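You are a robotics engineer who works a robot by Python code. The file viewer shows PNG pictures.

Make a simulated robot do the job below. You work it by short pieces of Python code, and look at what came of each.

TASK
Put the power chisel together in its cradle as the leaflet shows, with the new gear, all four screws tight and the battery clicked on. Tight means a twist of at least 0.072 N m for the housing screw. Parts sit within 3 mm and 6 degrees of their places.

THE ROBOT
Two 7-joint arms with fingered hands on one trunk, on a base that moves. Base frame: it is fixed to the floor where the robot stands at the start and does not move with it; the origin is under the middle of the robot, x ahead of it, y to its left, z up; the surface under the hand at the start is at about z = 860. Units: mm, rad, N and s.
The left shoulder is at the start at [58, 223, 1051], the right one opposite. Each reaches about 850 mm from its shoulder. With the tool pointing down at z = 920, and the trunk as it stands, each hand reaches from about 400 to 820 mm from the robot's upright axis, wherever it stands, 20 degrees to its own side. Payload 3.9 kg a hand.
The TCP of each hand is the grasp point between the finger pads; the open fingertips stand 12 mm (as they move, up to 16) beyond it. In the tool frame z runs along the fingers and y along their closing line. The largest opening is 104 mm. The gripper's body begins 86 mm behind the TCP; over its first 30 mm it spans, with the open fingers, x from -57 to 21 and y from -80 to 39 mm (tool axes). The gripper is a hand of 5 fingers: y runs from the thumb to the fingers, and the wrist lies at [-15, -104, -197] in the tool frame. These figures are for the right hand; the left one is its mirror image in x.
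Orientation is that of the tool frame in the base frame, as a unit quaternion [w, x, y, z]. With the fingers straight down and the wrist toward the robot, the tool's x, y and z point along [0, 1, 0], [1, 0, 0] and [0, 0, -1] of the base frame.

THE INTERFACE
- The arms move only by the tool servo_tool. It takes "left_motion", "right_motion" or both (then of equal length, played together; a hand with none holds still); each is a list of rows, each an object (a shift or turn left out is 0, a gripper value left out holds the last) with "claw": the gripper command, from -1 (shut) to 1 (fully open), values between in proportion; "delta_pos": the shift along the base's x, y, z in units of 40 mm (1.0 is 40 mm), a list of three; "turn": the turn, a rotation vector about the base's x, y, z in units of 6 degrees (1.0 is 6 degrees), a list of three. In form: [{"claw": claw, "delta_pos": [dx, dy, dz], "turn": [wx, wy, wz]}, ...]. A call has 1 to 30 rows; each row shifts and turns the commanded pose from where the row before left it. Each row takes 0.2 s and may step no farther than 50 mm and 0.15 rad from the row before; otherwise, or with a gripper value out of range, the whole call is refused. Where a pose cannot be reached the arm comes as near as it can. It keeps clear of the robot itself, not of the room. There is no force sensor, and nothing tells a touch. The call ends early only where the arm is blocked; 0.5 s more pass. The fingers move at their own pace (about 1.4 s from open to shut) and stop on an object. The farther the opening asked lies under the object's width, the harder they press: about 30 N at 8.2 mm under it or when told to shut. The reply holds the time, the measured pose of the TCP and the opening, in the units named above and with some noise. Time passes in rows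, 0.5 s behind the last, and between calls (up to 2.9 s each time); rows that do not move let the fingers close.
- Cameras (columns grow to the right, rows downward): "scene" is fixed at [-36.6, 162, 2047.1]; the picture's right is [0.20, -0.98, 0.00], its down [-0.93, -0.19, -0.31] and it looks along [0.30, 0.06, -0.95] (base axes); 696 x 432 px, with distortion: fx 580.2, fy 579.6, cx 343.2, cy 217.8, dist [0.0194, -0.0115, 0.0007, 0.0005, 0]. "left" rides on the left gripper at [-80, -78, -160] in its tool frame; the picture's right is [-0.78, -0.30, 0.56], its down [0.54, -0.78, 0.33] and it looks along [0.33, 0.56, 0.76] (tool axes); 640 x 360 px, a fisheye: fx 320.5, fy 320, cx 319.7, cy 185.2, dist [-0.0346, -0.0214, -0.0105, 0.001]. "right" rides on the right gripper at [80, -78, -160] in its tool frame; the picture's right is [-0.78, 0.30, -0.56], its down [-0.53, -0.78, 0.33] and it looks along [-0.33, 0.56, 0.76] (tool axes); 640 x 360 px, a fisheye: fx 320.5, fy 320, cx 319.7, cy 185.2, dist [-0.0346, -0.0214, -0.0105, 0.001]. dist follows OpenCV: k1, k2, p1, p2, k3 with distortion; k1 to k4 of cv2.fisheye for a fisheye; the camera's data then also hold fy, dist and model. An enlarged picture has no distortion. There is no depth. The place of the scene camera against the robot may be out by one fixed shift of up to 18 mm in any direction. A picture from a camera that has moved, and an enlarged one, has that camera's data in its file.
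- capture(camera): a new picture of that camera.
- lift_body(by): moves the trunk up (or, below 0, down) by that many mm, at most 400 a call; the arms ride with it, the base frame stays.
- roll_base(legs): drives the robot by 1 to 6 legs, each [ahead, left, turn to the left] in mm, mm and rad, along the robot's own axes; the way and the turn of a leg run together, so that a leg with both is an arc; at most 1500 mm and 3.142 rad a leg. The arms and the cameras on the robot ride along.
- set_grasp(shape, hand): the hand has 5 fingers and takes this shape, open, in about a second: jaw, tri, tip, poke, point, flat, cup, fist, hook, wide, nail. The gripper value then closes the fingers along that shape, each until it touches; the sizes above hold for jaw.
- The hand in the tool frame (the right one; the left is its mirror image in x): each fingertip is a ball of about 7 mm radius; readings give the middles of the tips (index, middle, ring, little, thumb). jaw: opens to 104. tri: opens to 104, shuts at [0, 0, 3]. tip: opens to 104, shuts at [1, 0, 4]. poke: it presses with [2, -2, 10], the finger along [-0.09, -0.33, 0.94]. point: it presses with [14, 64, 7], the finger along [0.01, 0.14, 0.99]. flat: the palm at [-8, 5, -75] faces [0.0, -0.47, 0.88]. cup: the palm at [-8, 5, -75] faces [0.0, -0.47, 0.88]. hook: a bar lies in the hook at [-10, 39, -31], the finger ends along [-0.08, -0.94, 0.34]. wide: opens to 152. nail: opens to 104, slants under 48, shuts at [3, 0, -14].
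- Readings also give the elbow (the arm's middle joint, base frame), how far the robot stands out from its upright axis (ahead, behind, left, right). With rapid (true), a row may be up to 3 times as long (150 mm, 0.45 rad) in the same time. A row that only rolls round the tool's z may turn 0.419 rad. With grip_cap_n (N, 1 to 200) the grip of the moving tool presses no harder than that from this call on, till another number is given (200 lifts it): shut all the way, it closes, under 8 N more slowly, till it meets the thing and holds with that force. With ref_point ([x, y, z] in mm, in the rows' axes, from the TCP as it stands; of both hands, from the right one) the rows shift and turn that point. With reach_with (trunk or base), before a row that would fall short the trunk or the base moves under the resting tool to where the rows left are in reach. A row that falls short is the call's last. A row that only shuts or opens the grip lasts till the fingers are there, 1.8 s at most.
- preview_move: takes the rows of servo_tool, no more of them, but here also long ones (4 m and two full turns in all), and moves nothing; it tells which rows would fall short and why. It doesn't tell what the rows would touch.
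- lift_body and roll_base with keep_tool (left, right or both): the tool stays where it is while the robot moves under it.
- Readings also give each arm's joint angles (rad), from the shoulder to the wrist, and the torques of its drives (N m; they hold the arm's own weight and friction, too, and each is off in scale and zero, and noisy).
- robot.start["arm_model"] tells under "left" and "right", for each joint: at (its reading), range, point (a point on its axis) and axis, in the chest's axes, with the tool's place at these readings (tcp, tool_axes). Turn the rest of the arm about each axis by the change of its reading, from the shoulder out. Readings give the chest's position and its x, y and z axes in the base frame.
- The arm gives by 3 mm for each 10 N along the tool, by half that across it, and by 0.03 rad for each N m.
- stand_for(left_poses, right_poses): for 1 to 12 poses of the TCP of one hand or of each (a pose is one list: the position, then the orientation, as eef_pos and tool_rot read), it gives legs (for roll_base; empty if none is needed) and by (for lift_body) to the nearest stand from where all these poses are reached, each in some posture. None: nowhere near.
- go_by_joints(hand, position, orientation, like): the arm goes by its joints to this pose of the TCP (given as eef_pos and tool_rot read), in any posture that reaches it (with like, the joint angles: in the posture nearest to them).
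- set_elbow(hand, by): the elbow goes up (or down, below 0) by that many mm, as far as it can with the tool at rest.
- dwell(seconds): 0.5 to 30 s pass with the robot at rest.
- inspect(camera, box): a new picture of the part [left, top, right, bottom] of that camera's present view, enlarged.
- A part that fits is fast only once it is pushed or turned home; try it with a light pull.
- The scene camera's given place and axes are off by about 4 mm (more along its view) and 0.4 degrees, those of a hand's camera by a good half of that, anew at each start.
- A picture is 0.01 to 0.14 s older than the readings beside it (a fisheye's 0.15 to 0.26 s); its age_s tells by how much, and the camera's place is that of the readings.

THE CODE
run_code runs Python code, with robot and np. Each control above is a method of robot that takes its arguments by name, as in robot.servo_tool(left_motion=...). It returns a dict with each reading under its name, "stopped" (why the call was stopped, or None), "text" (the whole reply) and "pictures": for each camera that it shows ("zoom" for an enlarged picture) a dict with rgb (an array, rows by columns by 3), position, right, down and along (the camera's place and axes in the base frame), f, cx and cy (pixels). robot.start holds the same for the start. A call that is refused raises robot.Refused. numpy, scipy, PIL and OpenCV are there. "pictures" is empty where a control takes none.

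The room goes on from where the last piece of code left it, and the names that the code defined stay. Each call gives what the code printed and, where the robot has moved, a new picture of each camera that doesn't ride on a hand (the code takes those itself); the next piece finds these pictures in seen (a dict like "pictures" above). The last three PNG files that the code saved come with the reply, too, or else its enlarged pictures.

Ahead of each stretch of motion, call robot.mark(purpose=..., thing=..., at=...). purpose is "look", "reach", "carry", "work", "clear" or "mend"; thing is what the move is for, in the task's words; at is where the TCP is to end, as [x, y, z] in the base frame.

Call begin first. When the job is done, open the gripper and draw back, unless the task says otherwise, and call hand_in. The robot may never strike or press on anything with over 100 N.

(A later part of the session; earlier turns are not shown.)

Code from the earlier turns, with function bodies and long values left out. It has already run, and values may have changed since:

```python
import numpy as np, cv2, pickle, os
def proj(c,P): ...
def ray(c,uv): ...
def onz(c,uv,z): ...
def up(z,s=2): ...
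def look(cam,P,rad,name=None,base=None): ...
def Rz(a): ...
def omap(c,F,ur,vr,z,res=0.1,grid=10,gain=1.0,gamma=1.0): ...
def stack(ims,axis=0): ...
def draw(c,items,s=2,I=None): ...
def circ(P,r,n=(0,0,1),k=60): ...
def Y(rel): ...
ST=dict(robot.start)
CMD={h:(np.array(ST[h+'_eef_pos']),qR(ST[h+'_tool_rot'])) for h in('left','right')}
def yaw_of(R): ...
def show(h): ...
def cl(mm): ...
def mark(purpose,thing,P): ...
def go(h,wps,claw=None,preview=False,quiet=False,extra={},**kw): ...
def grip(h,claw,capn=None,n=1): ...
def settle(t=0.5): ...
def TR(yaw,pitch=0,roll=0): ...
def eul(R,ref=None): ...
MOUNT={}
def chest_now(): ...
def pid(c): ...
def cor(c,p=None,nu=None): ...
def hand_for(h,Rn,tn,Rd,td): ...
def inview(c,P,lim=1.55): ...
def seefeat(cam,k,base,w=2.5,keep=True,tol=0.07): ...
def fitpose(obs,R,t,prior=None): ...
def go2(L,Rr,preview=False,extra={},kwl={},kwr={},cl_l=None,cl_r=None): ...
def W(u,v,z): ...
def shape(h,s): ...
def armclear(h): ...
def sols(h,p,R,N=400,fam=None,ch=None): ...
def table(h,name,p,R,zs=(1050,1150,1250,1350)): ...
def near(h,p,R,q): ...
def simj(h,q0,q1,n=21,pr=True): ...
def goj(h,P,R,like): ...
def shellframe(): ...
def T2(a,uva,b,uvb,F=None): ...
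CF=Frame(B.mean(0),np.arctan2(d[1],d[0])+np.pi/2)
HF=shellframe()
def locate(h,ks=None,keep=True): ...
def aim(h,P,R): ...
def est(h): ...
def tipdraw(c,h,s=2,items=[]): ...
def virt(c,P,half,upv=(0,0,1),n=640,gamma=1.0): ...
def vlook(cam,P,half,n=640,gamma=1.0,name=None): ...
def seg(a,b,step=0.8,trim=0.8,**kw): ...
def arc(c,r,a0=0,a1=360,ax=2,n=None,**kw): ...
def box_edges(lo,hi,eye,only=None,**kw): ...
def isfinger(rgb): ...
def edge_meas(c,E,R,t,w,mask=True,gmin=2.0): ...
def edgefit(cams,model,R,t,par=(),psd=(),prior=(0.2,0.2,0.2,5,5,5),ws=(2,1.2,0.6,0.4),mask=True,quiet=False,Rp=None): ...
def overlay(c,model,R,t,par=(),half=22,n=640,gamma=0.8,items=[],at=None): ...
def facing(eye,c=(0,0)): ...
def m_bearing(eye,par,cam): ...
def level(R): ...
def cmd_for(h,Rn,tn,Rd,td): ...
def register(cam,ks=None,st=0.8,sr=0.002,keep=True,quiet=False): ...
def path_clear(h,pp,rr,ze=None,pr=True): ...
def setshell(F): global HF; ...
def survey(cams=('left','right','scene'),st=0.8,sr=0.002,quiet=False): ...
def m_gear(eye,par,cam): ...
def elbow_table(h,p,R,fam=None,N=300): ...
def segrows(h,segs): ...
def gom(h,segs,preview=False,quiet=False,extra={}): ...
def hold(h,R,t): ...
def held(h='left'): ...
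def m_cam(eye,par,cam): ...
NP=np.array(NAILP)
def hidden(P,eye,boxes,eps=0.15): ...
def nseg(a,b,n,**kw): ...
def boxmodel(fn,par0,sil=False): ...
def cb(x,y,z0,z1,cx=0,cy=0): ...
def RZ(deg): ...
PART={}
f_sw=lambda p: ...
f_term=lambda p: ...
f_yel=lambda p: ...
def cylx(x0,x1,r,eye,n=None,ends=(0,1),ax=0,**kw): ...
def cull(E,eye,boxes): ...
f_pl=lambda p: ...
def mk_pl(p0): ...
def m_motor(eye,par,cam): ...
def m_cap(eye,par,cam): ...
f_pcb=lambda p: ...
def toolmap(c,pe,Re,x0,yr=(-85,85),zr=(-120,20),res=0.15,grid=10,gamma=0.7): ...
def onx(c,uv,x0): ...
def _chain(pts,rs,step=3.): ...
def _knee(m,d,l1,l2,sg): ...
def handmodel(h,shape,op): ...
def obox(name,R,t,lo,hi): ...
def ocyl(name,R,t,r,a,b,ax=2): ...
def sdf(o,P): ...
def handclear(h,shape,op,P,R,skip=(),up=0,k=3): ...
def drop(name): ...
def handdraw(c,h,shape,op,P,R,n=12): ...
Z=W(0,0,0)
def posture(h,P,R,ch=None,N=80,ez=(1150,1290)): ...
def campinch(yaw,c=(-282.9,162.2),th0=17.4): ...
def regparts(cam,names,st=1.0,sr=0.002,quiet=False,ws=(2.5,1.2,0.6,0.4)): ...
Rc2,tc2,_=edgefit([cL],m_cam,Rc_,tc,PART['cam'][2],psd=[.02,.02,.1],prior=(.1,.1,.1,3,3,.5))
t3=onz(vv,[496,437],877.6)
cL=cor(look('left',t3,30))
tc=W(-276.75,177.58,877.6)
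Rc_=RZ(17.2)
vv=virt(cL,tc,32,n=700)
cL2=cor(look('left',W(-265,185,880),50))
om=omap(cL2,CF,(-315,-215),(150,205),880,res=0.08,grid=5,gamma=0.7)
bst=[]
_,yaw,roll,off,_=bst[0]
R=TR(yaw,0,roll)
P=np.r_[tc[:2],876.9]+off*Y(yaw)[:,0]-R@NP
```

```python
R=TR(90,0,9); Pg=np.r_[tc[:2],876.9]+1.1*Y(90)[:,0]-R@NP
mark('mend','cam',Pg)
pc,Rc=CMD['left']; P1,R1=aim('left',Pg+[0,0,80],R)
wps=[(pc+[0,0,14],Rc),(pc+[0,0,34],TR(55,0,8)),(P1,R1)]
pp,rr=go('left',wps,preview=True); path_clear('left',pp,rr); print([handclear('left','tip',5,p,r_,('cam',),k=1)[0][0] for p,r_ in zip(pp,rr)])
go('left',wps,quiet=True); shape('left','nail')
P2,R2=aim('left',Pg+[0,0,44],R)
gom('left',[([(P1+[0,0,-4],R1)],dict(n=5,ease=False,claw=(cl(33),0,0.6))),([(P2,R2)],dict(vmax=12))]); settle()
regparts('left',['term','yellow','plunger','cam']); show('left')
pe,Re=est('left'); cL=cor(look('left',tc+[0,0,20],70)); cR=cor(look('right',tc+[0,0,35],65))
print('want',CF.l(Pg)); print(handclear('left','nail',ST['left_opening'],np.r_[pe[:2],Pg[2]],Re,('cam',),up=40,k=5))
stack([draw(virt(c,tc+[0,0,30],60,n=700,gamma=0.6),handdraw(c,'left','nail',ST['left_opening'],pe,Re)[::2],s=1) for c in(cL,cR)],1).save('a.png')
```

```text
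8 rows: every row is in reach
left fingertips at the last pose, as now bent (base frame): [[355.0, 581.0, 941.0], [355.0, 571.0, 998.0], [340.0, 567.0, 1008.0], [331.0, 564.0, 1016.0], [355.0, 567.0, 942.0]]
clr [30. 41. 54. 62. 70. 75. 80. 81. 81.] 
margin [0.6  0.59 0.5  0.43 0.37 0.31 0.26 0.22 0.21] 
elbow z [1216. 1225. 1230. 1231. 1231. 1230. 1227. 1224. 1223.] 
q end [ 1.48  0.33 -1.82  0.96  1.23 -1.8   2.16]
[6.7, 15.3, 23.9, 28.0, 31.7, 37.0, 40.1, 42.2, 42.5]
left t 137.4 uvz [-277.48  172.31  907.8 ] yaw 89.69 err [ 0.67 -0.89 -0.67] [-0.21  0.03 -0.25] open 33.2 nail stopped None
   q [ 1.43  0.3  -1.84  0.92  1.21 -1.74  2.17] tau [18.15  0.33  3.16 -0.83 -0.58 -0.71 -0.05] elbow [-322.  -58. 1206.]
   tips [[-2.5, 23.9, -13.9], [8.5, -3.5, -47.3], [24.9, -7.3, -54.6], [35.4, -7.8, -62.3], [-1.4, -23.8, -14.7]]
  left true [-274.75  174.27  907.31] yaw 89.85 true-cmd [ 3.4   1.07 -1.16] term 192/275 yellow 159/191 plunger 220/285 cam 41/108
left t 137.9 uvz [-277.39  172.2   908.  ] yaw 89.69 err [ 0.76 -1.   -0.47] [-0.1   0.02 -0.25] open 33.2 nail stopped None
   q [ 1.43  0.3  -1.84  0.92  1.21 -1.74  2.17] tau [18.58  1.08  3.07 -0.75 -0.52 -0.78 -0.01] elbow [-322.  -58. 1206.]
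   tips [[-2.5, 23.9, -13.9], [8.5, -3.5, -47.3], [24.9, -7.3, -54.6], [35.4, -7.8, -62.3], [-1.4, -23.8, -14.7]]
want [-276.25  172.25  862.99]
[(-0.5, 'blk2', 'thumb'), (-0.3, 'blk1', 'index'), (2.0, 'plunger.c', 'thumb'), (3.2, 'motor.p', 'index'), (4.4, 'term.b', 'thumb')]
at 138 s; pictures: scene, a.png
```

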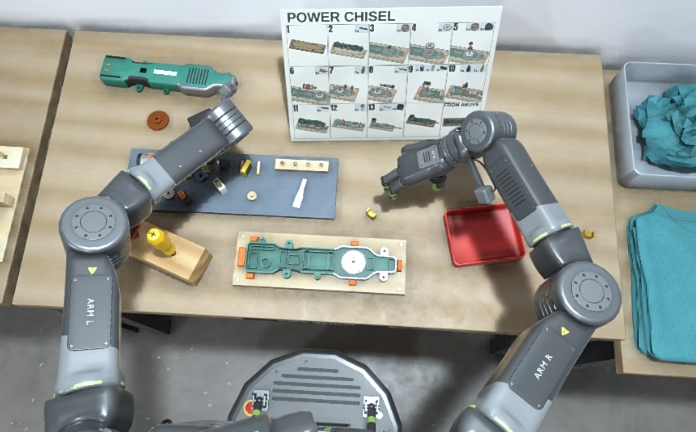

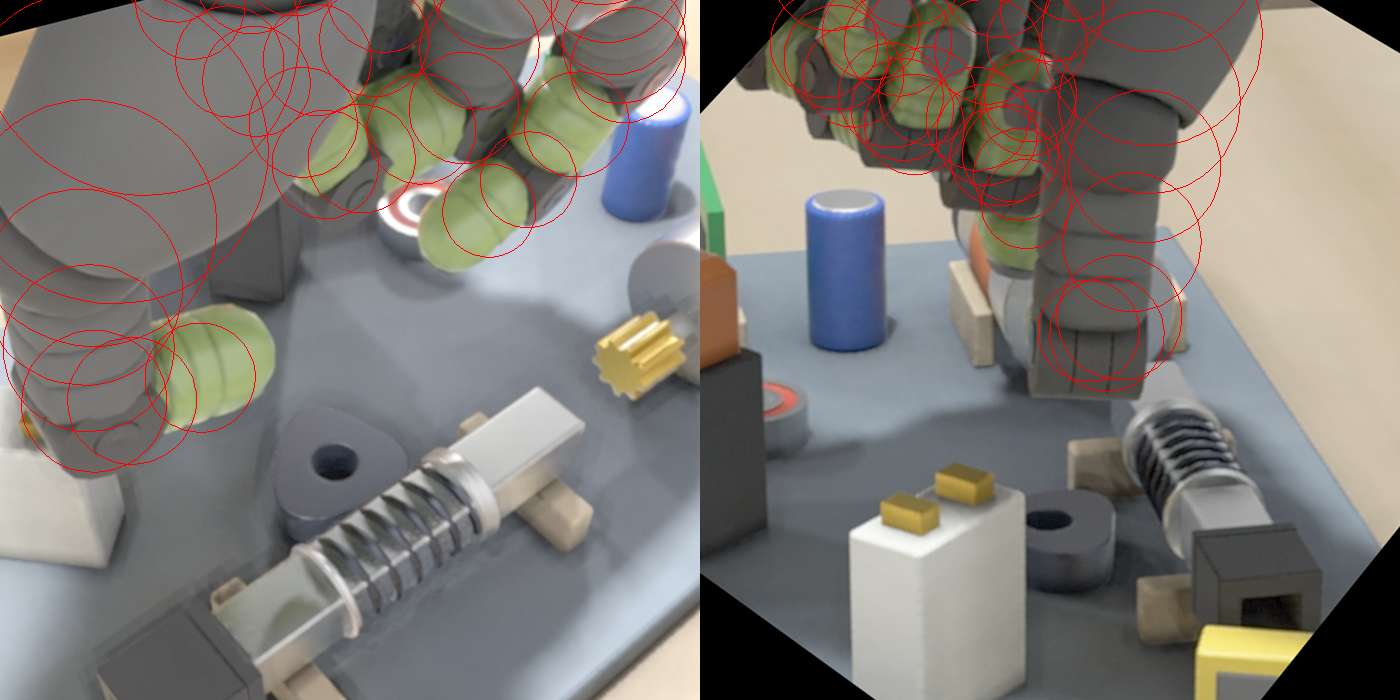

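```python
survey(('right',)); regparts('right',['term','yellow','plunger','cap','switch'],ws=(1.2,0.6,0.4)); regparts('left',['term','yellow','plunger','motor'])
pe,Re=est('left'); cL=cor(look('left',tc+[0,0,25],70)); cR=cor(look('right',tc+[0,0,35],65))
def tl(p): return pe+Re@np.array(p,float)
def cylit(c,x0,x1,r): return [(circ(tl([x,c[0],c[1]]),r,Re[:,0]),'red') for x in(x0,x1)]
it=cylit((-45,-21.5),-9,7,8.3)+cylit((41.2,-19.5),-9.5,4.5,6.6)+[(circ(tl(t),7,cL['position']-tl(t)),'cyan') for t in (ST['left_fingertips'][0],ST['left_fingertips'][4])]
stack([draw(virt(cL,tl([0,0,-14]),55,n=700,gamma=0.6),it,s=1),draw(virt(cR,tl([0,-30,-14]),40,n=700,gamma=0.6),it,s=1)],1).save('a.png')
```

```text
right true [181.35 135.26 974.26] yaw 100.06 true-cmd [ 3.09  0.54 -0.74] boltBR 0.00 boltFR 0.00 cHn 0.01 cHf 0.01 cFn 0.01 cFf 0.00
  shell [-66.11  -0.42] 0.011 deg 
  right true [181.36 135.21 974.28] yaw 100.06 true-cmd [ 3.1   0.49 -0.72] term 206/311 yellow 128/223 plunger 166/257 cap 86/128 switch 172/267
  left true [-274.68  174.55  907.52] yaw 89.71 true-cmd [ 3.47  1.35 -0.95] term 178/275 yellow 150/186 plunger 196/286 motor 206/260
at 138 s; pictures: a.png
```

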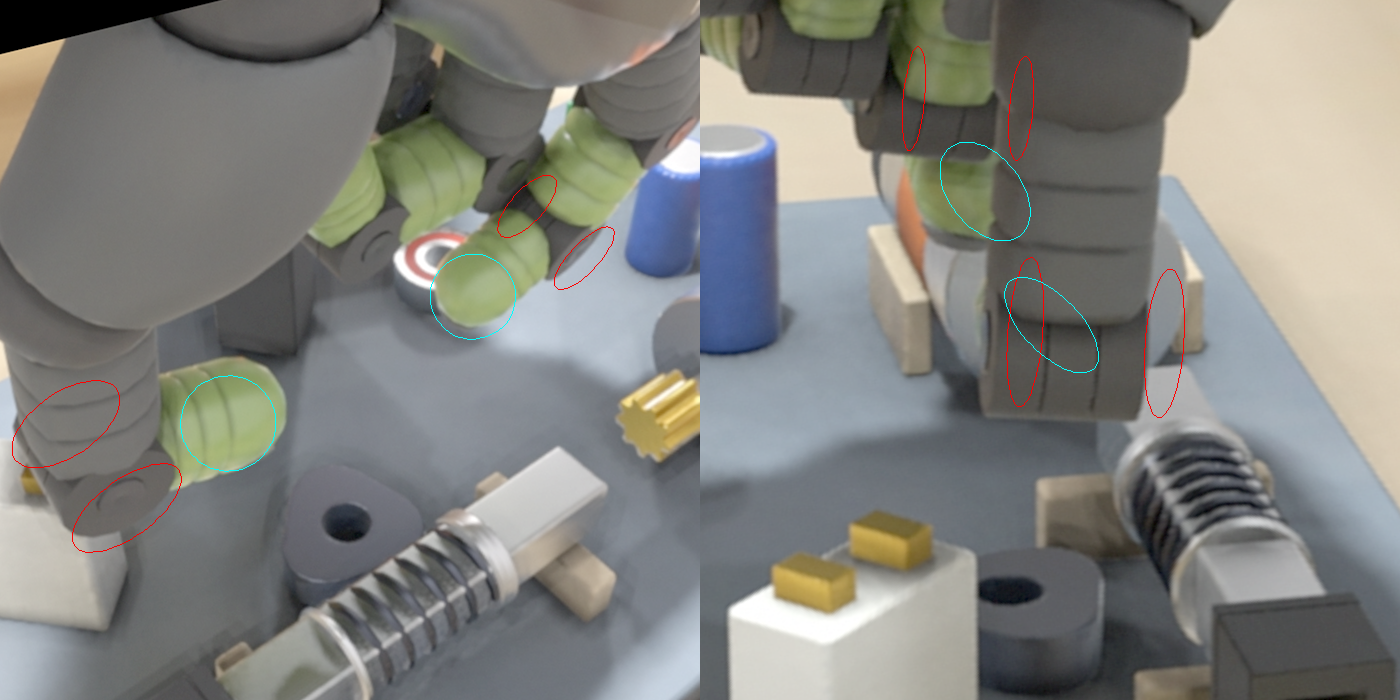

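```python
vr=virt(cR,tl([0,-30,-14]),40,n=700); vl=virt(cL,tl([0,0,-14]),55,n=700)
def onu(c,uv,u):
    o=CF.l(c['position']); d=CF.R.T@ray(c,np.array(uv,float)); return o+d*(u-o[0])/d[0]
print('barrel',onu(vr,(287,360),-229.7),onu(vr,(443,360),-229.7))
print('index left edge',onu(vr,(211,175),-298.5),'bottom',onu(vr,(268,238),-298.5))
print('term corner',onu(vr,(276,550),-229),'blk2',onu(vr,(437,676),-247),'blk1',onu(vr,(337,482),-305.5))
print('model thumb IP',CF.l(tl([0,-45,-21.5])),'index',CF.l(tl(ST['left_fingertips'][0])),'thumb',CF.l(tl(ST['left_fingertips'][4])))
# ball centres in the left picture
for nm,uv in(('index',(476,287)),('thumb',(240,408))):
    d=ray(vl,np.array(uv,float)); o=Re.T@(vl['position']-pe); d=Re.T@d; print(nm,o+d*(-14.3-o[2])/d[2])
```

```text
barrel [-229.7   166.58  926.78] [-229.7   184.28  925.36]
index left edge [-298.5   170.01  923.72] bottom [-298.5   177.13  914.85]
term corner [-229.    165.08  904.14] blk2 [-247.    187.69  877.75] blk1 [-305.5   187.25  877.8 ]
model thumb IP [-229.63  177.78  928.67] index [-298.53  179.37  920.88] thumb [-250.84  178.17  921.77]
index [ -1.41  25.48 -14.3 ]
thumb [  0.15 -20.68 -14.3 ]
at 138 s; pictures: none, as the robot has not moved
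```

```python
MOUNT['left']=(MOUNT['left'][0],MOUNT['left'][1]-np.array([1.2,2.0,0])); open('lib.py','a').write("\n# MOUNT left translation corrected by -(1.2,2,0)\n")
obox('blk1',CF.R,Z,[-305.5,187,869.6],[-299.7,216.3,878]); obox('blk2',CF.R,Z,[-247,187.3,869.6],[-241,216.3,878])
pc,Rc=CMD['left']; d=CF.R@[0.4,1.1,0]
go('left',[(pc+d+[0,0,-5],Rc),(pc+d+[0,0,-33],Rc)],vmax=8); settle()
survey(('right',),quiet=True); regparts('left',['term','yellow','plunger','motor'])
pe,Re=est('left'); cL=cor(look('left',tc+[0,0,10],55)); cR=cor(look('right',tc+CF.R@[30,0,20],50))
vr=virt(cR,tc+CF.R@[40,0,15],35,n=700,gamma=0.6); vl=virt(cL,tc+[0,0,8],45,n=700,gamma=0.6)
tips=[tl(t) for t in ST['left_fingertips']]; it=[(circ(np.r_[tips[i][:2],877],7,[0,0,1]),'cyan') for i in(0,4)]
stack([draw(vl,it,s=1),up(vr,1)],1).save('a.png'); print([CF.l(tips[i]) for i in(0,4)])
```

```text
left t 139.4 uvz [-276.5   173.48  873.7 ] yaw 89.69 err [ 1.25 -0.81 -1.77] [-0.1   0.02 -0.25] open 33.2 nail stopped None
   q [ 1.36  0.26 -1.84  0.82  1.18 -1.69  2.15] tau [18.2   0.3   2.95 -0.8  -0.56 -0.85 -0.01] elbow [-312.  -60. 1183.]
   tips [[-2.5, 23.9, -13.9], [8.5, -3.5, -47.3], [24.9, -7.3, -54.6], [35.4, -7.8, -62.3], [-1.4, -23.8, -14.7]]
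  left true [-276.69  174.66  874.8 ] yaw 89.68 true-cmd [ 1.06  0.36 -0.68] term 127/213 plunger 134/287 motor 225/262
[array([-300.54,  179.5 ,  888.16]), array([-252.84,  178.28,  889.03])]
at 140 s; pictures: scene, a.png
```

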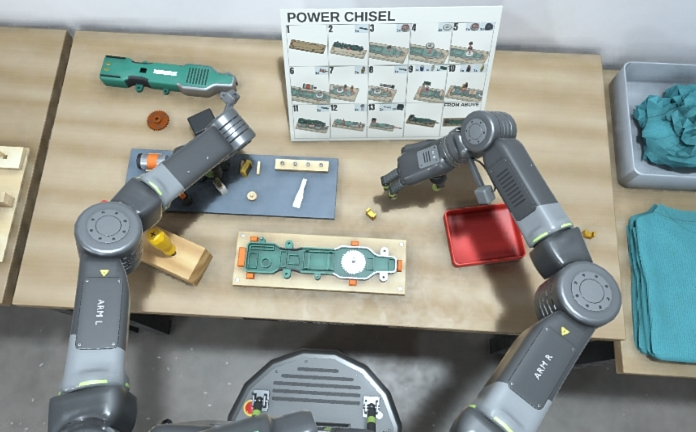

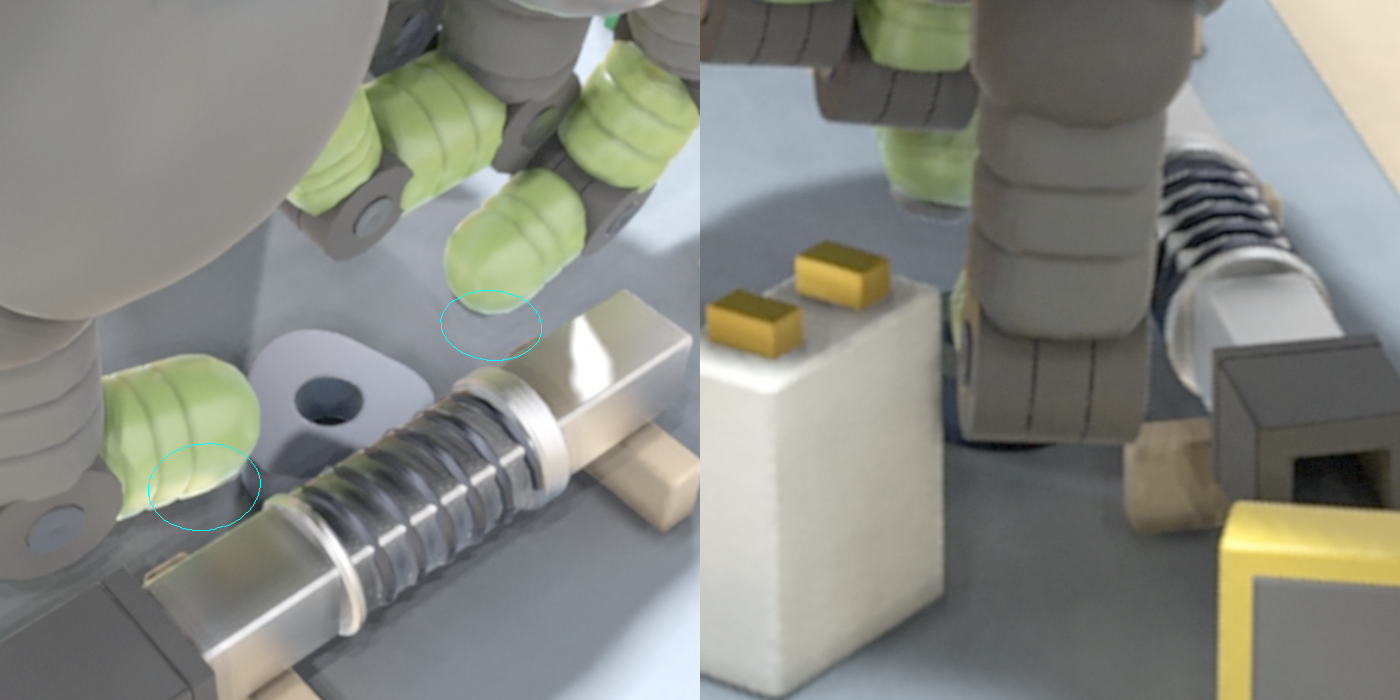

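```python
print('barrel',onu(vr,(260,390),-229.7),onu(vr,(446,390),-229.7),'term',onu(vr,(242,390),-229),'index left',onu(vr,(179,150),-300.5),'nail',onu(vr,(238,221),-297))
```

```text
barrel [-229.7   167.12  892.4 ] [-229.7   185.91  890.6 ] term [-229.    165.18  892.91] index left [-300.5   171.58  888.26] nail [-297.    177.46  880.71]
at 140 s; pictures: none, as the robot has not moved
```

```python
pc,Rc=CMD['left']; d=CF.R@[0.2,0.3,0]
go('left',[(pc+d+[0,0,-11.9],Rc)],vmax=4.5); 
grip('left',-1,5); settle(0.5); show('left')
survey(('right',),quiet=True); regparts('left',['term','yellow','plunger','motor'])
pe,Re=est('left'); cL=cor(look('left',tc+[0,0,5],45)); cR=cor(look('right',tc+CF.R@[20,0,10],45))
vr=virt(cR,tc+CF.R@[30,0,10],35,n=700,gamma=0.6)
Rc2,tc2,_=edgefit([cL],m_cam,Rc_,tc,PART['cam'][2],psd=[.02,.02,.1],prior=(.02,.02,.2,3,3,.3))
tips=[tl(t) for t in ST['left_fingertips']]; print([ (Y(90).T@(tips[i]-tc2)).round(1) for i in(0,4)])
stack([overlay(cL,m_cam,Rc2,tc2,PART['cam'][2],half=35,n=700,gamma=0.6),up(vr,1)],1).save('a.png')
```

```text
left t 141.0 uvz [-276.2   173.44  864.3 ] yaw 89.68 err [ 1.35 -1.16  0.73] [-0.09  0.13 -0.26] open 33.9 nail stopped None
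   q [ 1.34  0.24 -1.84  0.79  1.17 -1.67  2.14] tau [16.84 -0.28  2.48 -0.61 -0.37 -0.36  0.01] elbow [-304.  -66. 1178.]
   tips [[-2.5, 23.9, -13.9], [8.5, -3.5, -47.3], [24.9, -7.3, -54.6], [35.4, -7.8, -62.3], [-1.4, -23.8, -14.7]]
left t 142.1 uvz [-275.99  173.51  863.9 ] yaw 89.68 err [ 1.56 -1.09  0.33] [-0.09  0.13 -0.26] open 22.8 nail stopped None
   q [ 1.34  0.24 -1.84  0.79  1.17 -1.67  2.14] tau [17.39  0.18  2.6  -0.13 -0.24 -0.52 -0.02] elbow [-304.  -66. 1178.]
   tips [[-3.2, 18.3, -13.8], [9.5, -3.3, -49.4], [25.1, -7.0, -57.8], [35.4, -8.2, -63.9], [-1.8, -19.2, -15.2]]
left t 142.6 uvz [-275.76  173.68  864.2 ] yaw 89.68 err [ 1.78 -0.92  0.63] [-0.09  0.13 -0.26] open 21.6 nail stopped None
   q [ 1.34  0.24 -1.84  0.79  1.17 -1.67  2.14] tau [17.19 -0.01  2.45 -0.33 -0.18 -0.51 -0.07] elbow [-304.  -66. 1178.]
   tips [[-3.2, 18.3, -13.8], [9.3, -3.5, -54.2], [24.9, -7.2, -61.6], [36.2, -7.4, -66.0], [-1.5, -18.6, -15.1]]
  left true [-276.33  174.79  863.68] yaw 89.74 true-cmd [1.22 0.19 0.11] term 115/229 plunger 189/280 motor 216/269
fit [-276.28  177.75  877.57] ypr [21.82 -0.4   0.46] par [12.62  1.5   8.  ] sd [0.52 0.53 1.2 ] [0.18 0.23 0.28 0.02 0.02 0.09] inliers ['93/158']
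[array([-2.5, 18.3,  0.7]), array([ -0.9, -18.6,  -0.7])]
at 143 s; pictures: scene, a.png
```

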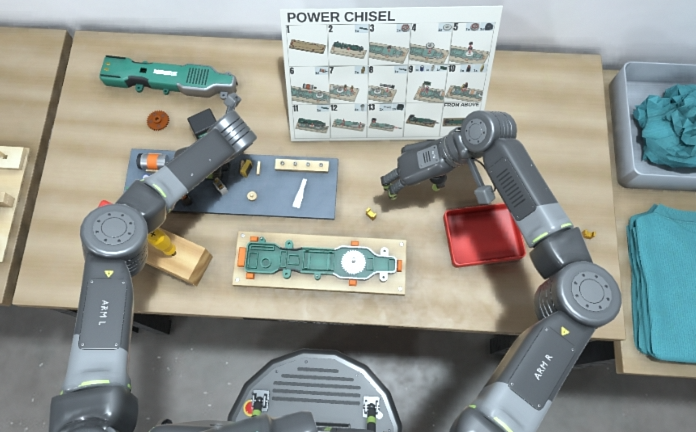

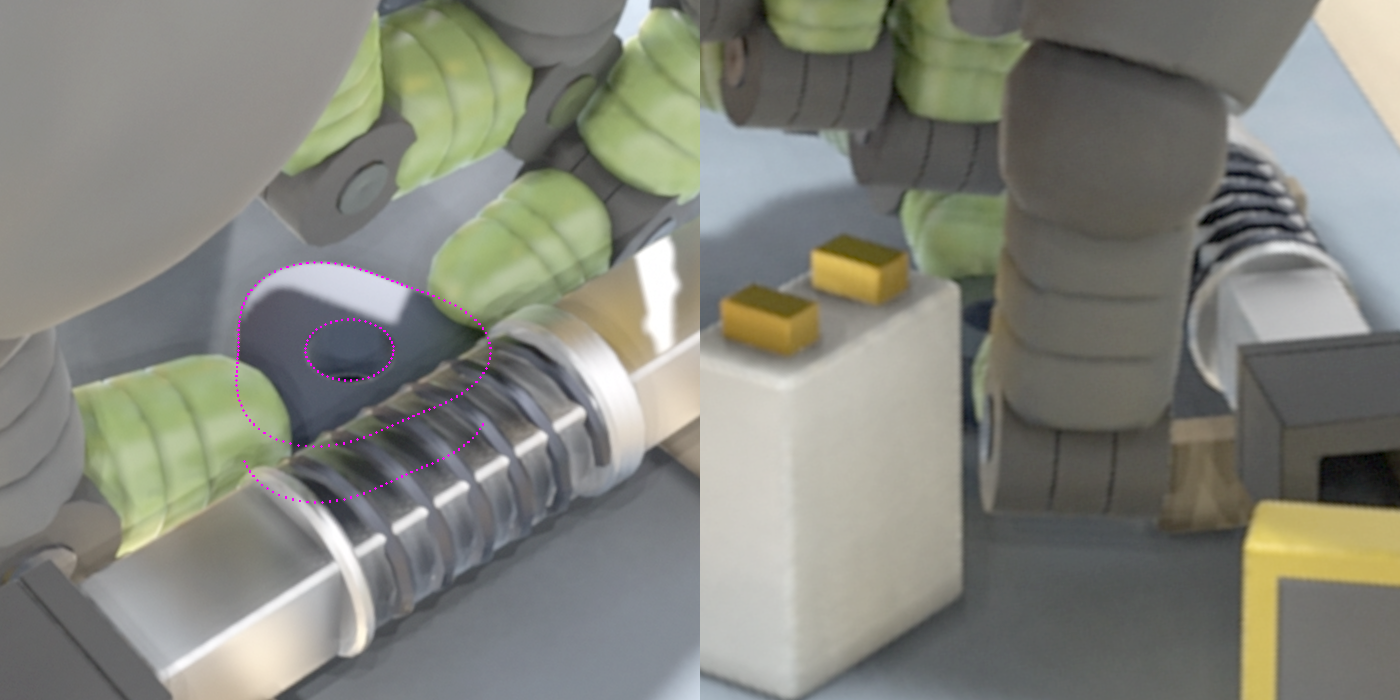

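```python
Rc2=RZ(21.8); hold('left',Rc2,tc2); drop('cam'); PIN=HF.w([135.3,0,920.1])
P1,R1=cmd_for('left',Rc2,tc2,RZ(-120),PIN+[0,0,15])
pc,Rc=CMD['left']; b=CF.R@[0,-0.4,0]
def rz(d,R): return Rz(np.radians(d))@R
segs=[([(pc+b+[0,0,40],Rc)],dict(vmax=8,ease=False)),
      ([(pc+b+[0,0,62],Rc),(0.8*pc+0.2*P1+[0,0,72],rz(-25,Rc)),(0.1*pc+0.9*P1+[0,0,24],rz(-128,Rc)),(P1,R1)],dict(vmax=30,wmax=0.14))]
pp,rr=gom('left',segs,preview=True); o=path_clear('left',pp,rr); print([handclear('left','nail',22,p,r_,k=1)[0][0] for p,r_ in zip(pp,rr)]); print(CF.l(pp[-1]),yaw_of(R1))
```

```text
26 rows: every row is in reach
clr [ 44.  46.  48.  51.  53.  56.  59.  66.  76.  85.  91.  95.  99. 102. 104. 107. 109. 111. 114. 116. 117. 119. 121. 124. 125. 123. 123.] 
margin [0.34 0.33 0.32 0.31 0.3  0.28 0.27 0.25 0.24 0.24 0.25 0.27 0.3  0.33 0.36 0.4  0.45 0.5  0.55 0.6  0.59 0.57 0.57 0.56 0.55 0.54 0.53] 
elbow z [1174. 1178. 1182. 1186. 1190. 1194. 1198. 1206. 1219. 1227. 1232. 1236. 1239. 1241. 1244. 1247. 1249. 1251. 1253. 1254. 1256. 1257. 1258. 1259. 1258. 1253.
 1251.] 
q end [ 1.59  0.16 -2.04  1.89  0.68 -0.91  1.21]
[0.0, 2.9, 5.9, 7.4, 8.9, 12.4, 17.2, 28.8, 38.4, 40.6, 44.5, 45.1, 50.4, 59.5, 69.5, 73.9, 82.0, 94.5, 110.8, 119.3, 127.1, 136.5, 149.5, 162.6, 173.4, 178.7, 182.1]
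[ 66.17   1.79 921.1 ] -51.858694351925315
at 143 s; pictures: scene
```

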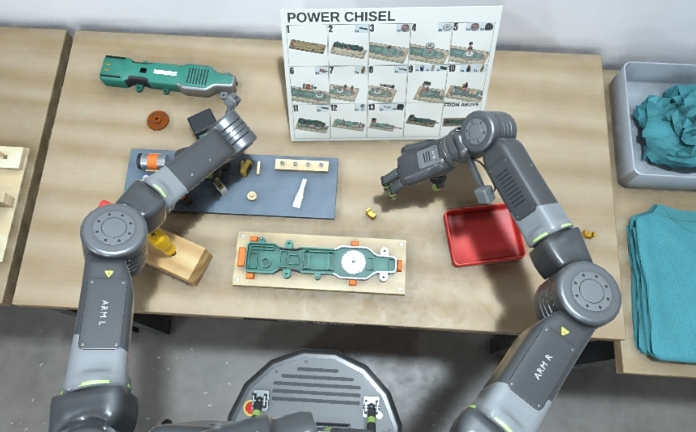

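```python
mark('carry','cam',P1+[0,0,-24])
gom('left',segs[:1])
if ST['left_opening']>16:
    gom('left',segs[1:]); settle(); survey()
    Rg,tg=held(); CAMPAR=PART['cam'][2]
    cL=cor(look('left',tg,30)); cR=cor(look('right',tg,30))
    Rg,tg,pg=edgefit([cL,cR],m_cam,Rg,tg,CAMPAR,psd=[.02,.02,.1],prior=(.15,.15,.2,3,3,3))
    PIN=HF.w([135.3,0,920.1]); print('pin',CF.l(PIN))
    stack([overlay(c,m_cam,Rg,tg,pg,half=35,n=700,gamma=0.6,at=tg-[0,0,8],items=[(circ(PIN,4,[0,0,1]),'cyan')]) for c in(cor(look('left',tg,52)),cor(look('right',tg,52)))],1).save('a.png')
```

```text
left t 144.2 uvz [-276.9   172.83  902.  ] yaw 89.69 err [ 0.65 -1.36 -1.57] [-0.1   0.02 -0.25] open 21.1 nail stopped None
   q [ 1.43  0.29 -1.85  0.9   1.22 -1.73  2.17] tau [18.26  0.5   3.3  -1.02 -0.49 -0.81 -0.06] elbow [-320.  -58. 1201.]
   tips [[-1.5, 17.8, -13.6], [9.3, -3.5, -54.2], [25.1, -5.5, -61.1], [36.2, -7.4, -66.0], [-3.4, -18.2, -15.7]]
left t 148.8 uvz [ 66.68   1.19 920.1 ] yaw -51.71 err [ 0.5  -0.59 -1.  ] [ 0.04 -0.14  0.15] open 19.8 nail stopped None
   q [ 1.59  0.15 -2.04  1.89  0.68 -0.92  1.22] tau [13.94  0.89  5.69  0.24 -0.64 -0.04  0.04] elbow [-275.  -48. 1251.]
   tips [[-3.4, 16.7, -12.7], [9.3, -3.5, -54.2], [25.0, -5.5, -61.5], [36.4, -7.1, -66.2], [-3.1, -18.9, -15.0]]
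  left true [ 68.4    1.62 920.11] yaw -51.84 true-cmd [ 2.23 -0.16 -0.99] boltBR 0.03 boltFR 0.04 cFn 0.07 cFf 0.03
  right true [181.71 135.2  974.3 ] yaw 100.05 true-cmd [ 3.45  0.49 -0.7 ] boltBR 0.02 boltFR 0.01 cFn 0.01 cFf 0.01
  shell [-66.11  -0.39] 0.007 deg cHf 0.03 cFn 0.01 cFf 0.07
fit [ 70.52  -1.65 932.8 ] ypr [-117.06   -0.32    1.05] par [12.63  1.5   7.95] sd [0.39 0.36 0.67] [0.05 0.06 0.07 0.02 0.02 0.09] inliers ['112/162', '50/115']
pin [ 69.19  -0.38 920.1 ]
at 149 s; pictures: scene, a.png
```

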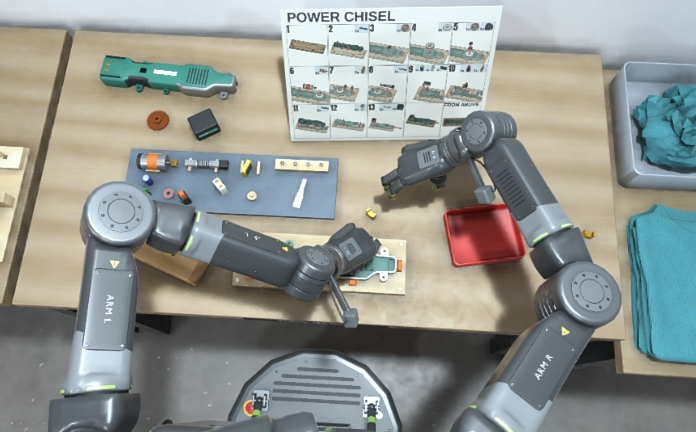

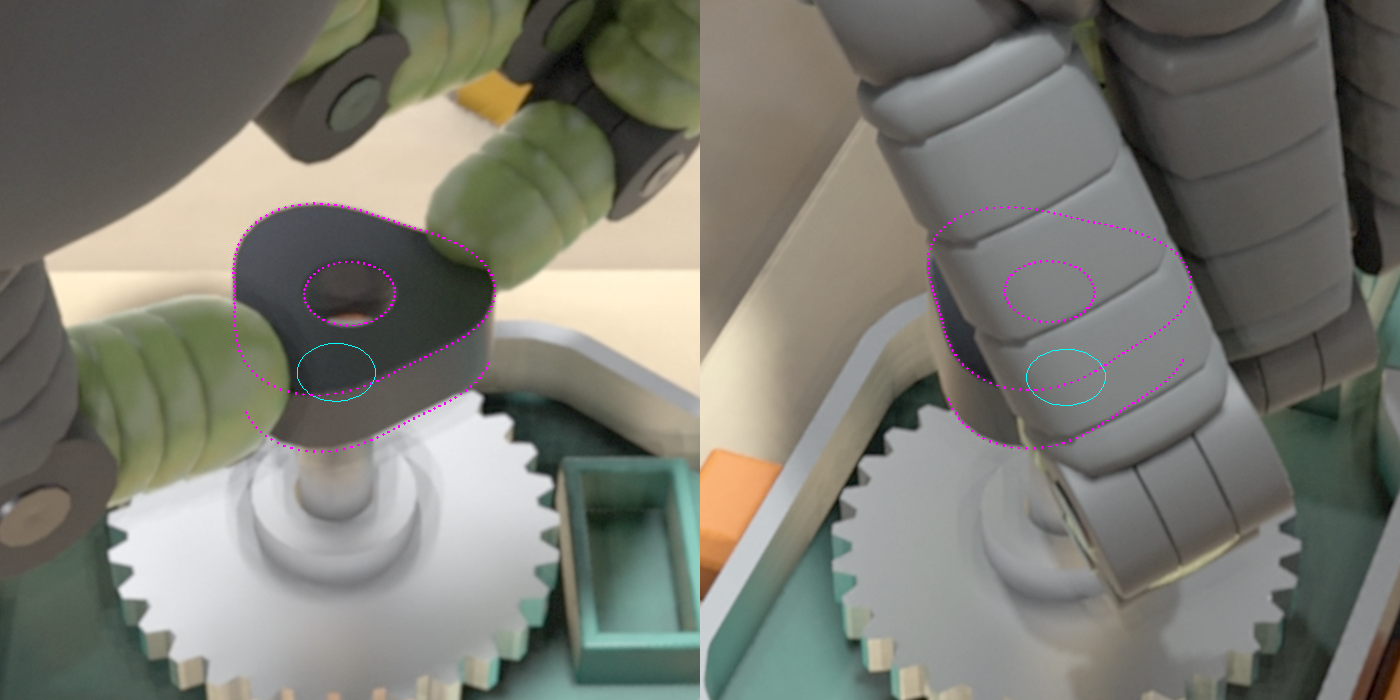

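```python
Rh,th_=held(); print('expected',CF.l(th_),eul(Rh))
Ra,ta,_=edgefit([cL],m_cam,Rg,tg,CAMPAR,psd=[.02,.02,.1],prior=(.15,.15,.2,3,3,3),ws=(1,.6,.4))
def m_cam2(eye,par,cam):
    E=m_cam(eye,par,cam)
    if cam!='right': return E
    vv=virt(cR,tg-[0,0,8],35,n=700); out=[]
    for e in m_cam(eye,CAMPAR,cam): 
        uv=proj(vv,e['P']@Rg.T+tg); out.append((uv[:,1]-270)>2.15*(uv[:,0]-232)+12)
    return [{k:(v[ok] if k in('P','T','N') else v) for k,v in e.items()} for e,ok in zip(E,out) if ok.sum()>1]
Rb,tb,_=edgefit([cL,cR],m_cam2,Ra,ta,CAMPAR,psd=[.02,.02,.1],prior=(.15,.15,.2,3,3,3),ws=(1,.6,.4))
stack([overlay(c,m_cam2,Rb,tb,CAMPAR,half=20,n=700,gamma=0.6,at=tg-[0,0,4]) for c in(cL,cR)],1).save('a.png')
```

```text
expected [ 70.2   -0.68 934.01] [-119.78   -0.15    0.09]
fit [ 70.34  -0.71 931.81] ypr [-117.77    0.5     1.15] par [12.62  1.49  7.94] sd [0.59 0.53 0.9 ] [0.07 0.82 0.83 0.02 0.02 0.1 ] inliers ['128/159']
fit [ 70.45  -1.93 933.07] ypr [-117.68   -0.25    1.32] par [12.62  1.5   7.96] sd [0.44 0.4  0.73] [0.06 0.1  0.11 0.02 0.02 0.09] inliers ['120/163', '31/35']
at 149 s; pictures: a.png
```

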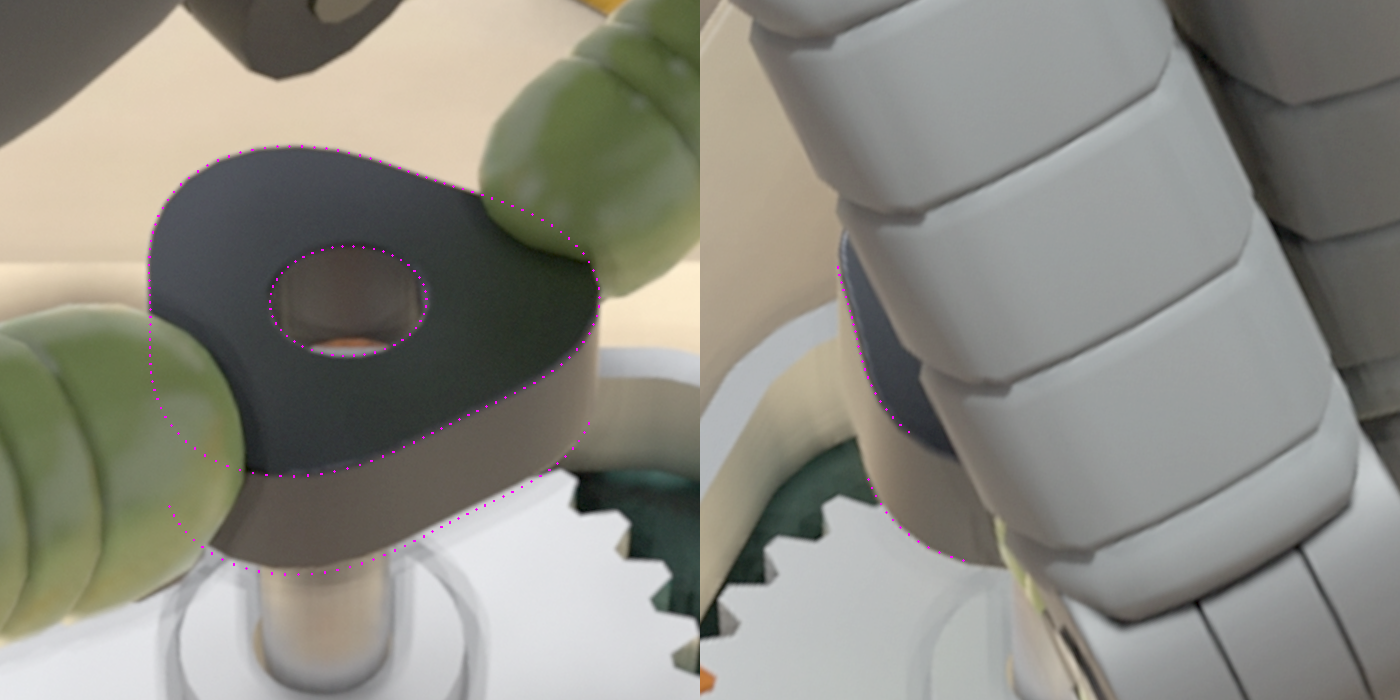

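```python
tb2=tb+CF.R@[0,0.2,-0.2]; hold('left',Rb,tb2)
P1,R1=cmd_for('left',Rb,tb2,RZ(-120),PIN+[0,0,4.5]); pc,Rc=CMD['left']
go('left',[(np.r_[P1[:2],pc[2]-2],R1),(P1,R1)],vmax=2.5,quiet=True); settle(); survey()
Rg,tg=held(); print('expected',CF.l(tg))
cL=cor(look('left',tg,36)); cR=cor(look('right',tg,36))
Ra,ta,_=edgefit([cL],m_cam,Rg,tg,CAMPAR,psd=[.02,.02,.1],prior=(.15,.15,.2,1,1,1),ws=(2,1,.6,.4))
stack([overlay(c,m_cam,Ra,ta,CAMPAR,half=28,n=700,gamma=0.6,at=tg-[0,0,8],items=[(circ(PIN,4,[0,0,1]),'cyan')]) for c in(cL,cR)],1).save('a.png')
```

```text
left true [ 66.54   3.02 912.23] yaw -54.22 true-cmd [ 1.72 -0.39 -0.69] boltFR 0.04 cFn 0.02 cFf 0.03
  right true [181.73 135.12 974.22] yaw 100.06 true-cmd [ 3.47  0.4  -0.78] boltBR 0.02 boltFR 0.01 cFn 0.02 cFf 0.02
  shell [-66.11  -0.39] -0.002 deg cHf 0.02 cFn 0.02 cFf 0.04
expected [ 68.71  -0.62 924.9 ]
fit [ 68.74  -0.04 924.64] ypr [-119.95   -0.86    0.43] par [12.62  1.49  7.92] sd [0.54 0.5  0.94] [0.06 0.49 0.49 0.02 0.02 0.09] inliers ['121/161']
at 151 s; pictures: scene, a.png
```

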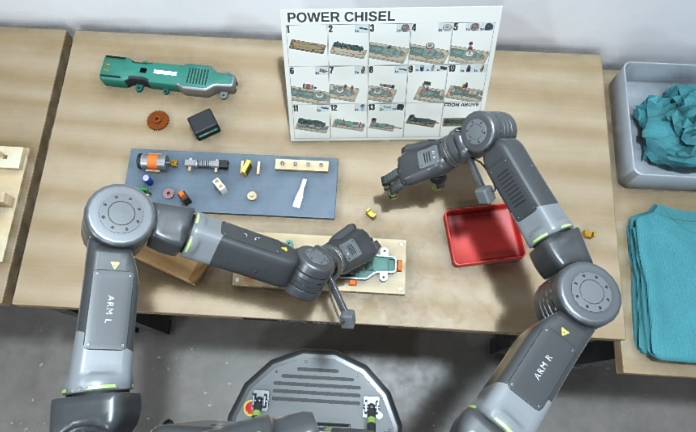

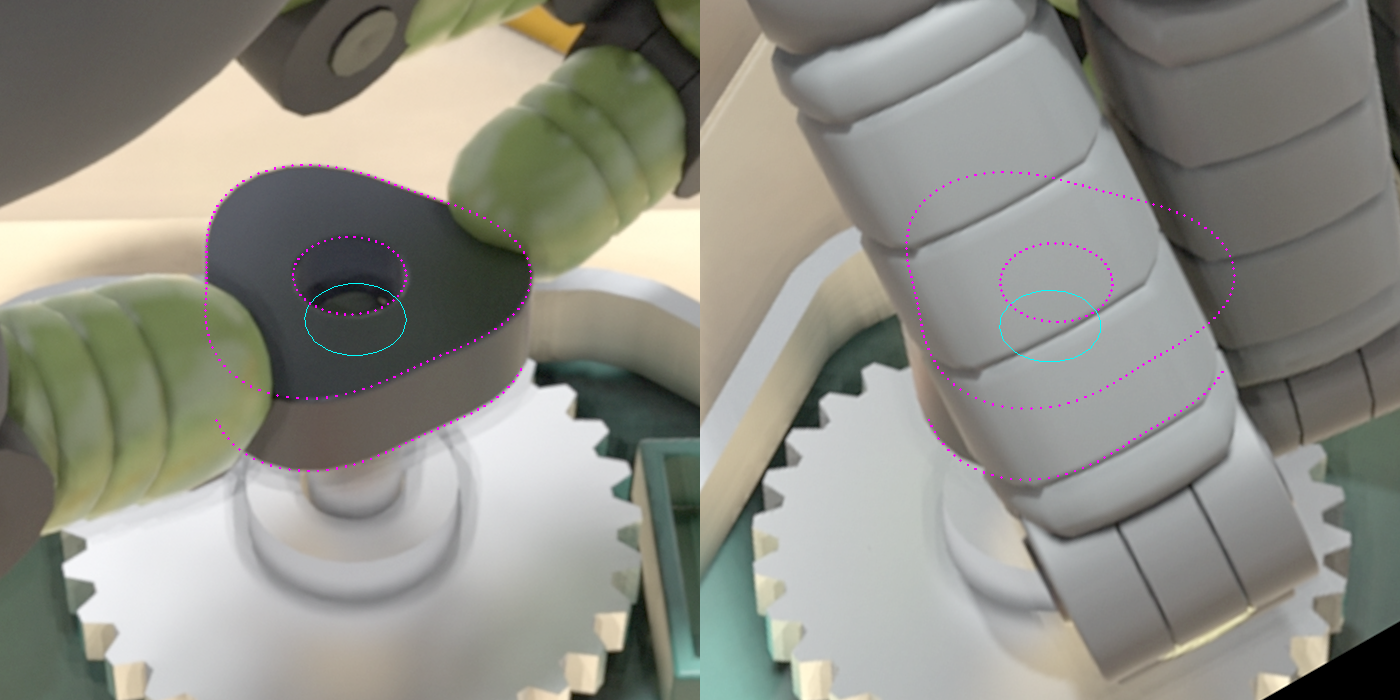

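```python
pc,Rc=CMD['left']; d=CF.R@[0.4,0,0]
go('left',[(pc+d+[0,0,-15.0],Rc)],vmax=5,quiet=True)
mark('clear','cam',CMD['left'][0]+[0,0,45])
grip('left',cl(34)); settle(); survey()
tg=PIN+[0,0,-11.6]; cL=cor(look('left',tg,36)); cR=cor(look('right',tg,36))
Ra,ta,_=edgefit([cL],m_cam,RZ(-120),tg,CAMPAR,psd=[.02,.02,.1],prior=(.05,.05,.2,.4,.4,2),ws=(2,1,.6,.4))
stack([overlay(c,m_cam,Ra,ta,CAMPAR,half=28,n=700,gamma=0.6,at=tg,items=[(circ(PIN,4,[0,0,1]),'cyan')]) for c in(cL,cR)],1).save('a.png')
bst=[]
for yaw in np.arange(108,136,2.):
    for roll in(0,3,6,9):
        R=TR(yaw,0,roll); P=W(-336.67,132.66,876.9)-R@NP; hc=handclear('left','nail',30,P,R,('brgA',),up=60,k=4)
        bst.append((min(d+(1 if n.startswith('slot') else 0) for d,n,f in hc),yaw,roll,hc,P,R))
bst.sort(key=lambda b:-b[0])
for b in bst[:6]: print(b[:4],posture('left',b[4],b[5]))
```

```text
left t 153.8 uvz [ 66.65   3.12 896.1 ] yaw -54.23 err [ 1.43 -0.3  -1.82] [-0.06  0.17 -0.05] open 33.3 nail stopped None
   q [ 1.53  0.15 -2.04  1.86  0.64 -0.91  1.15] tau [14.35  0.28  5.25  0.58 -0.59 -0.06 -0.04] elbow [-281.  -50. 1227.]
   tips [[-2.5, 24.7, -13.1], [9.0, -3.7, -47.9], [24.0, -5.5, -56.1], [37.3, -8.7, -62.1], [-2.4, -25.2, -14.9]]
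  left true [ 66.29   3.07 896.94] yaw -54.22 true-cmd [ 1.08 -0.35 -0.97] boltFR 0.03 cFn 0.01 cFf 0.02
  right true [181.74 135.14 974.2 ] yaw 100.05 true-cmd [ 3.48  0.42 -0.8 ] boltBR 0.03 boltFR 0.01 cFn 0.02 cFf 0.02
  shell [-66.17  -0.42] -0.009 deg cHf 0.02 cFn 0.01 cFf 0.03
fit [ 68.59  -0.35 908.63] ypr [-119.67   -0.64    0.18] par [12.62  1.49  7.92] sd [0.39 0.4  0.66] [0.04 0.33 0.33 0.02 0.02 0.08] inliers ['146/198']
(7.0, np.float64(122.0), 6, [(6.0, 'slot2', 'index'), (7.3, 'switch.k', 'ring'), (7.9, 'switch.b', 'ring'), (8.2, 'pcb', 'index')]) clr 27 mrg 0.36 ez 1205 j4 0.82
(6.7, np.float64(122.0), 3, [(6.3, 'slot2', 'index'), (6.7, 'switch.k', 'ring'), (7.4, 'switch.b', 'ring'), (8.7, 'pcb', 'index')]) clr 26 mrg 0.33 ez 1217 j4 0.89
(6.7, np.float64(122.0), 9, [(5.7, 'slot2', 'index'), (6.7, 'pcb', 'index'), (7.7, 'switch.k', 'little'), (8.3, 'switch.b', 'ring')]) clr 29 mrg 0.33 ez 1199 j4 0.74
(6.7, np.float64(124.0), 9, [(6.7, 'switch.k', 'little'), (7.0, 'slot2', 'index'), (7.5, 'switch.b', 'ring'), (8.0, 'pcb', 'index')]) clr 28 mrg 0.32 ez 1197 j4 0.71
(6.5, np.float64(122.0), 0, [(6.5, 'slot2', 'index'), (6.5, 'switch.k', 'ring'), (7.2, 'switch.b', 'ring'), (8.9, 'pcb', 'index')]) clr 25 mrg 0.30 ez 1222 j4 0.95
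(6.4, np.float64(124.0), 6, [(6.4, 'switch.k', 'little'), (7.0, 'switch.b', 'ring'), (7.3, 'slot2', 'index'), (9.5, 'pcb', 'index')]) clr 27 mrg 0.35 ez 1203 j4 0.79
at 154 s; pictures: scene, a.png
```

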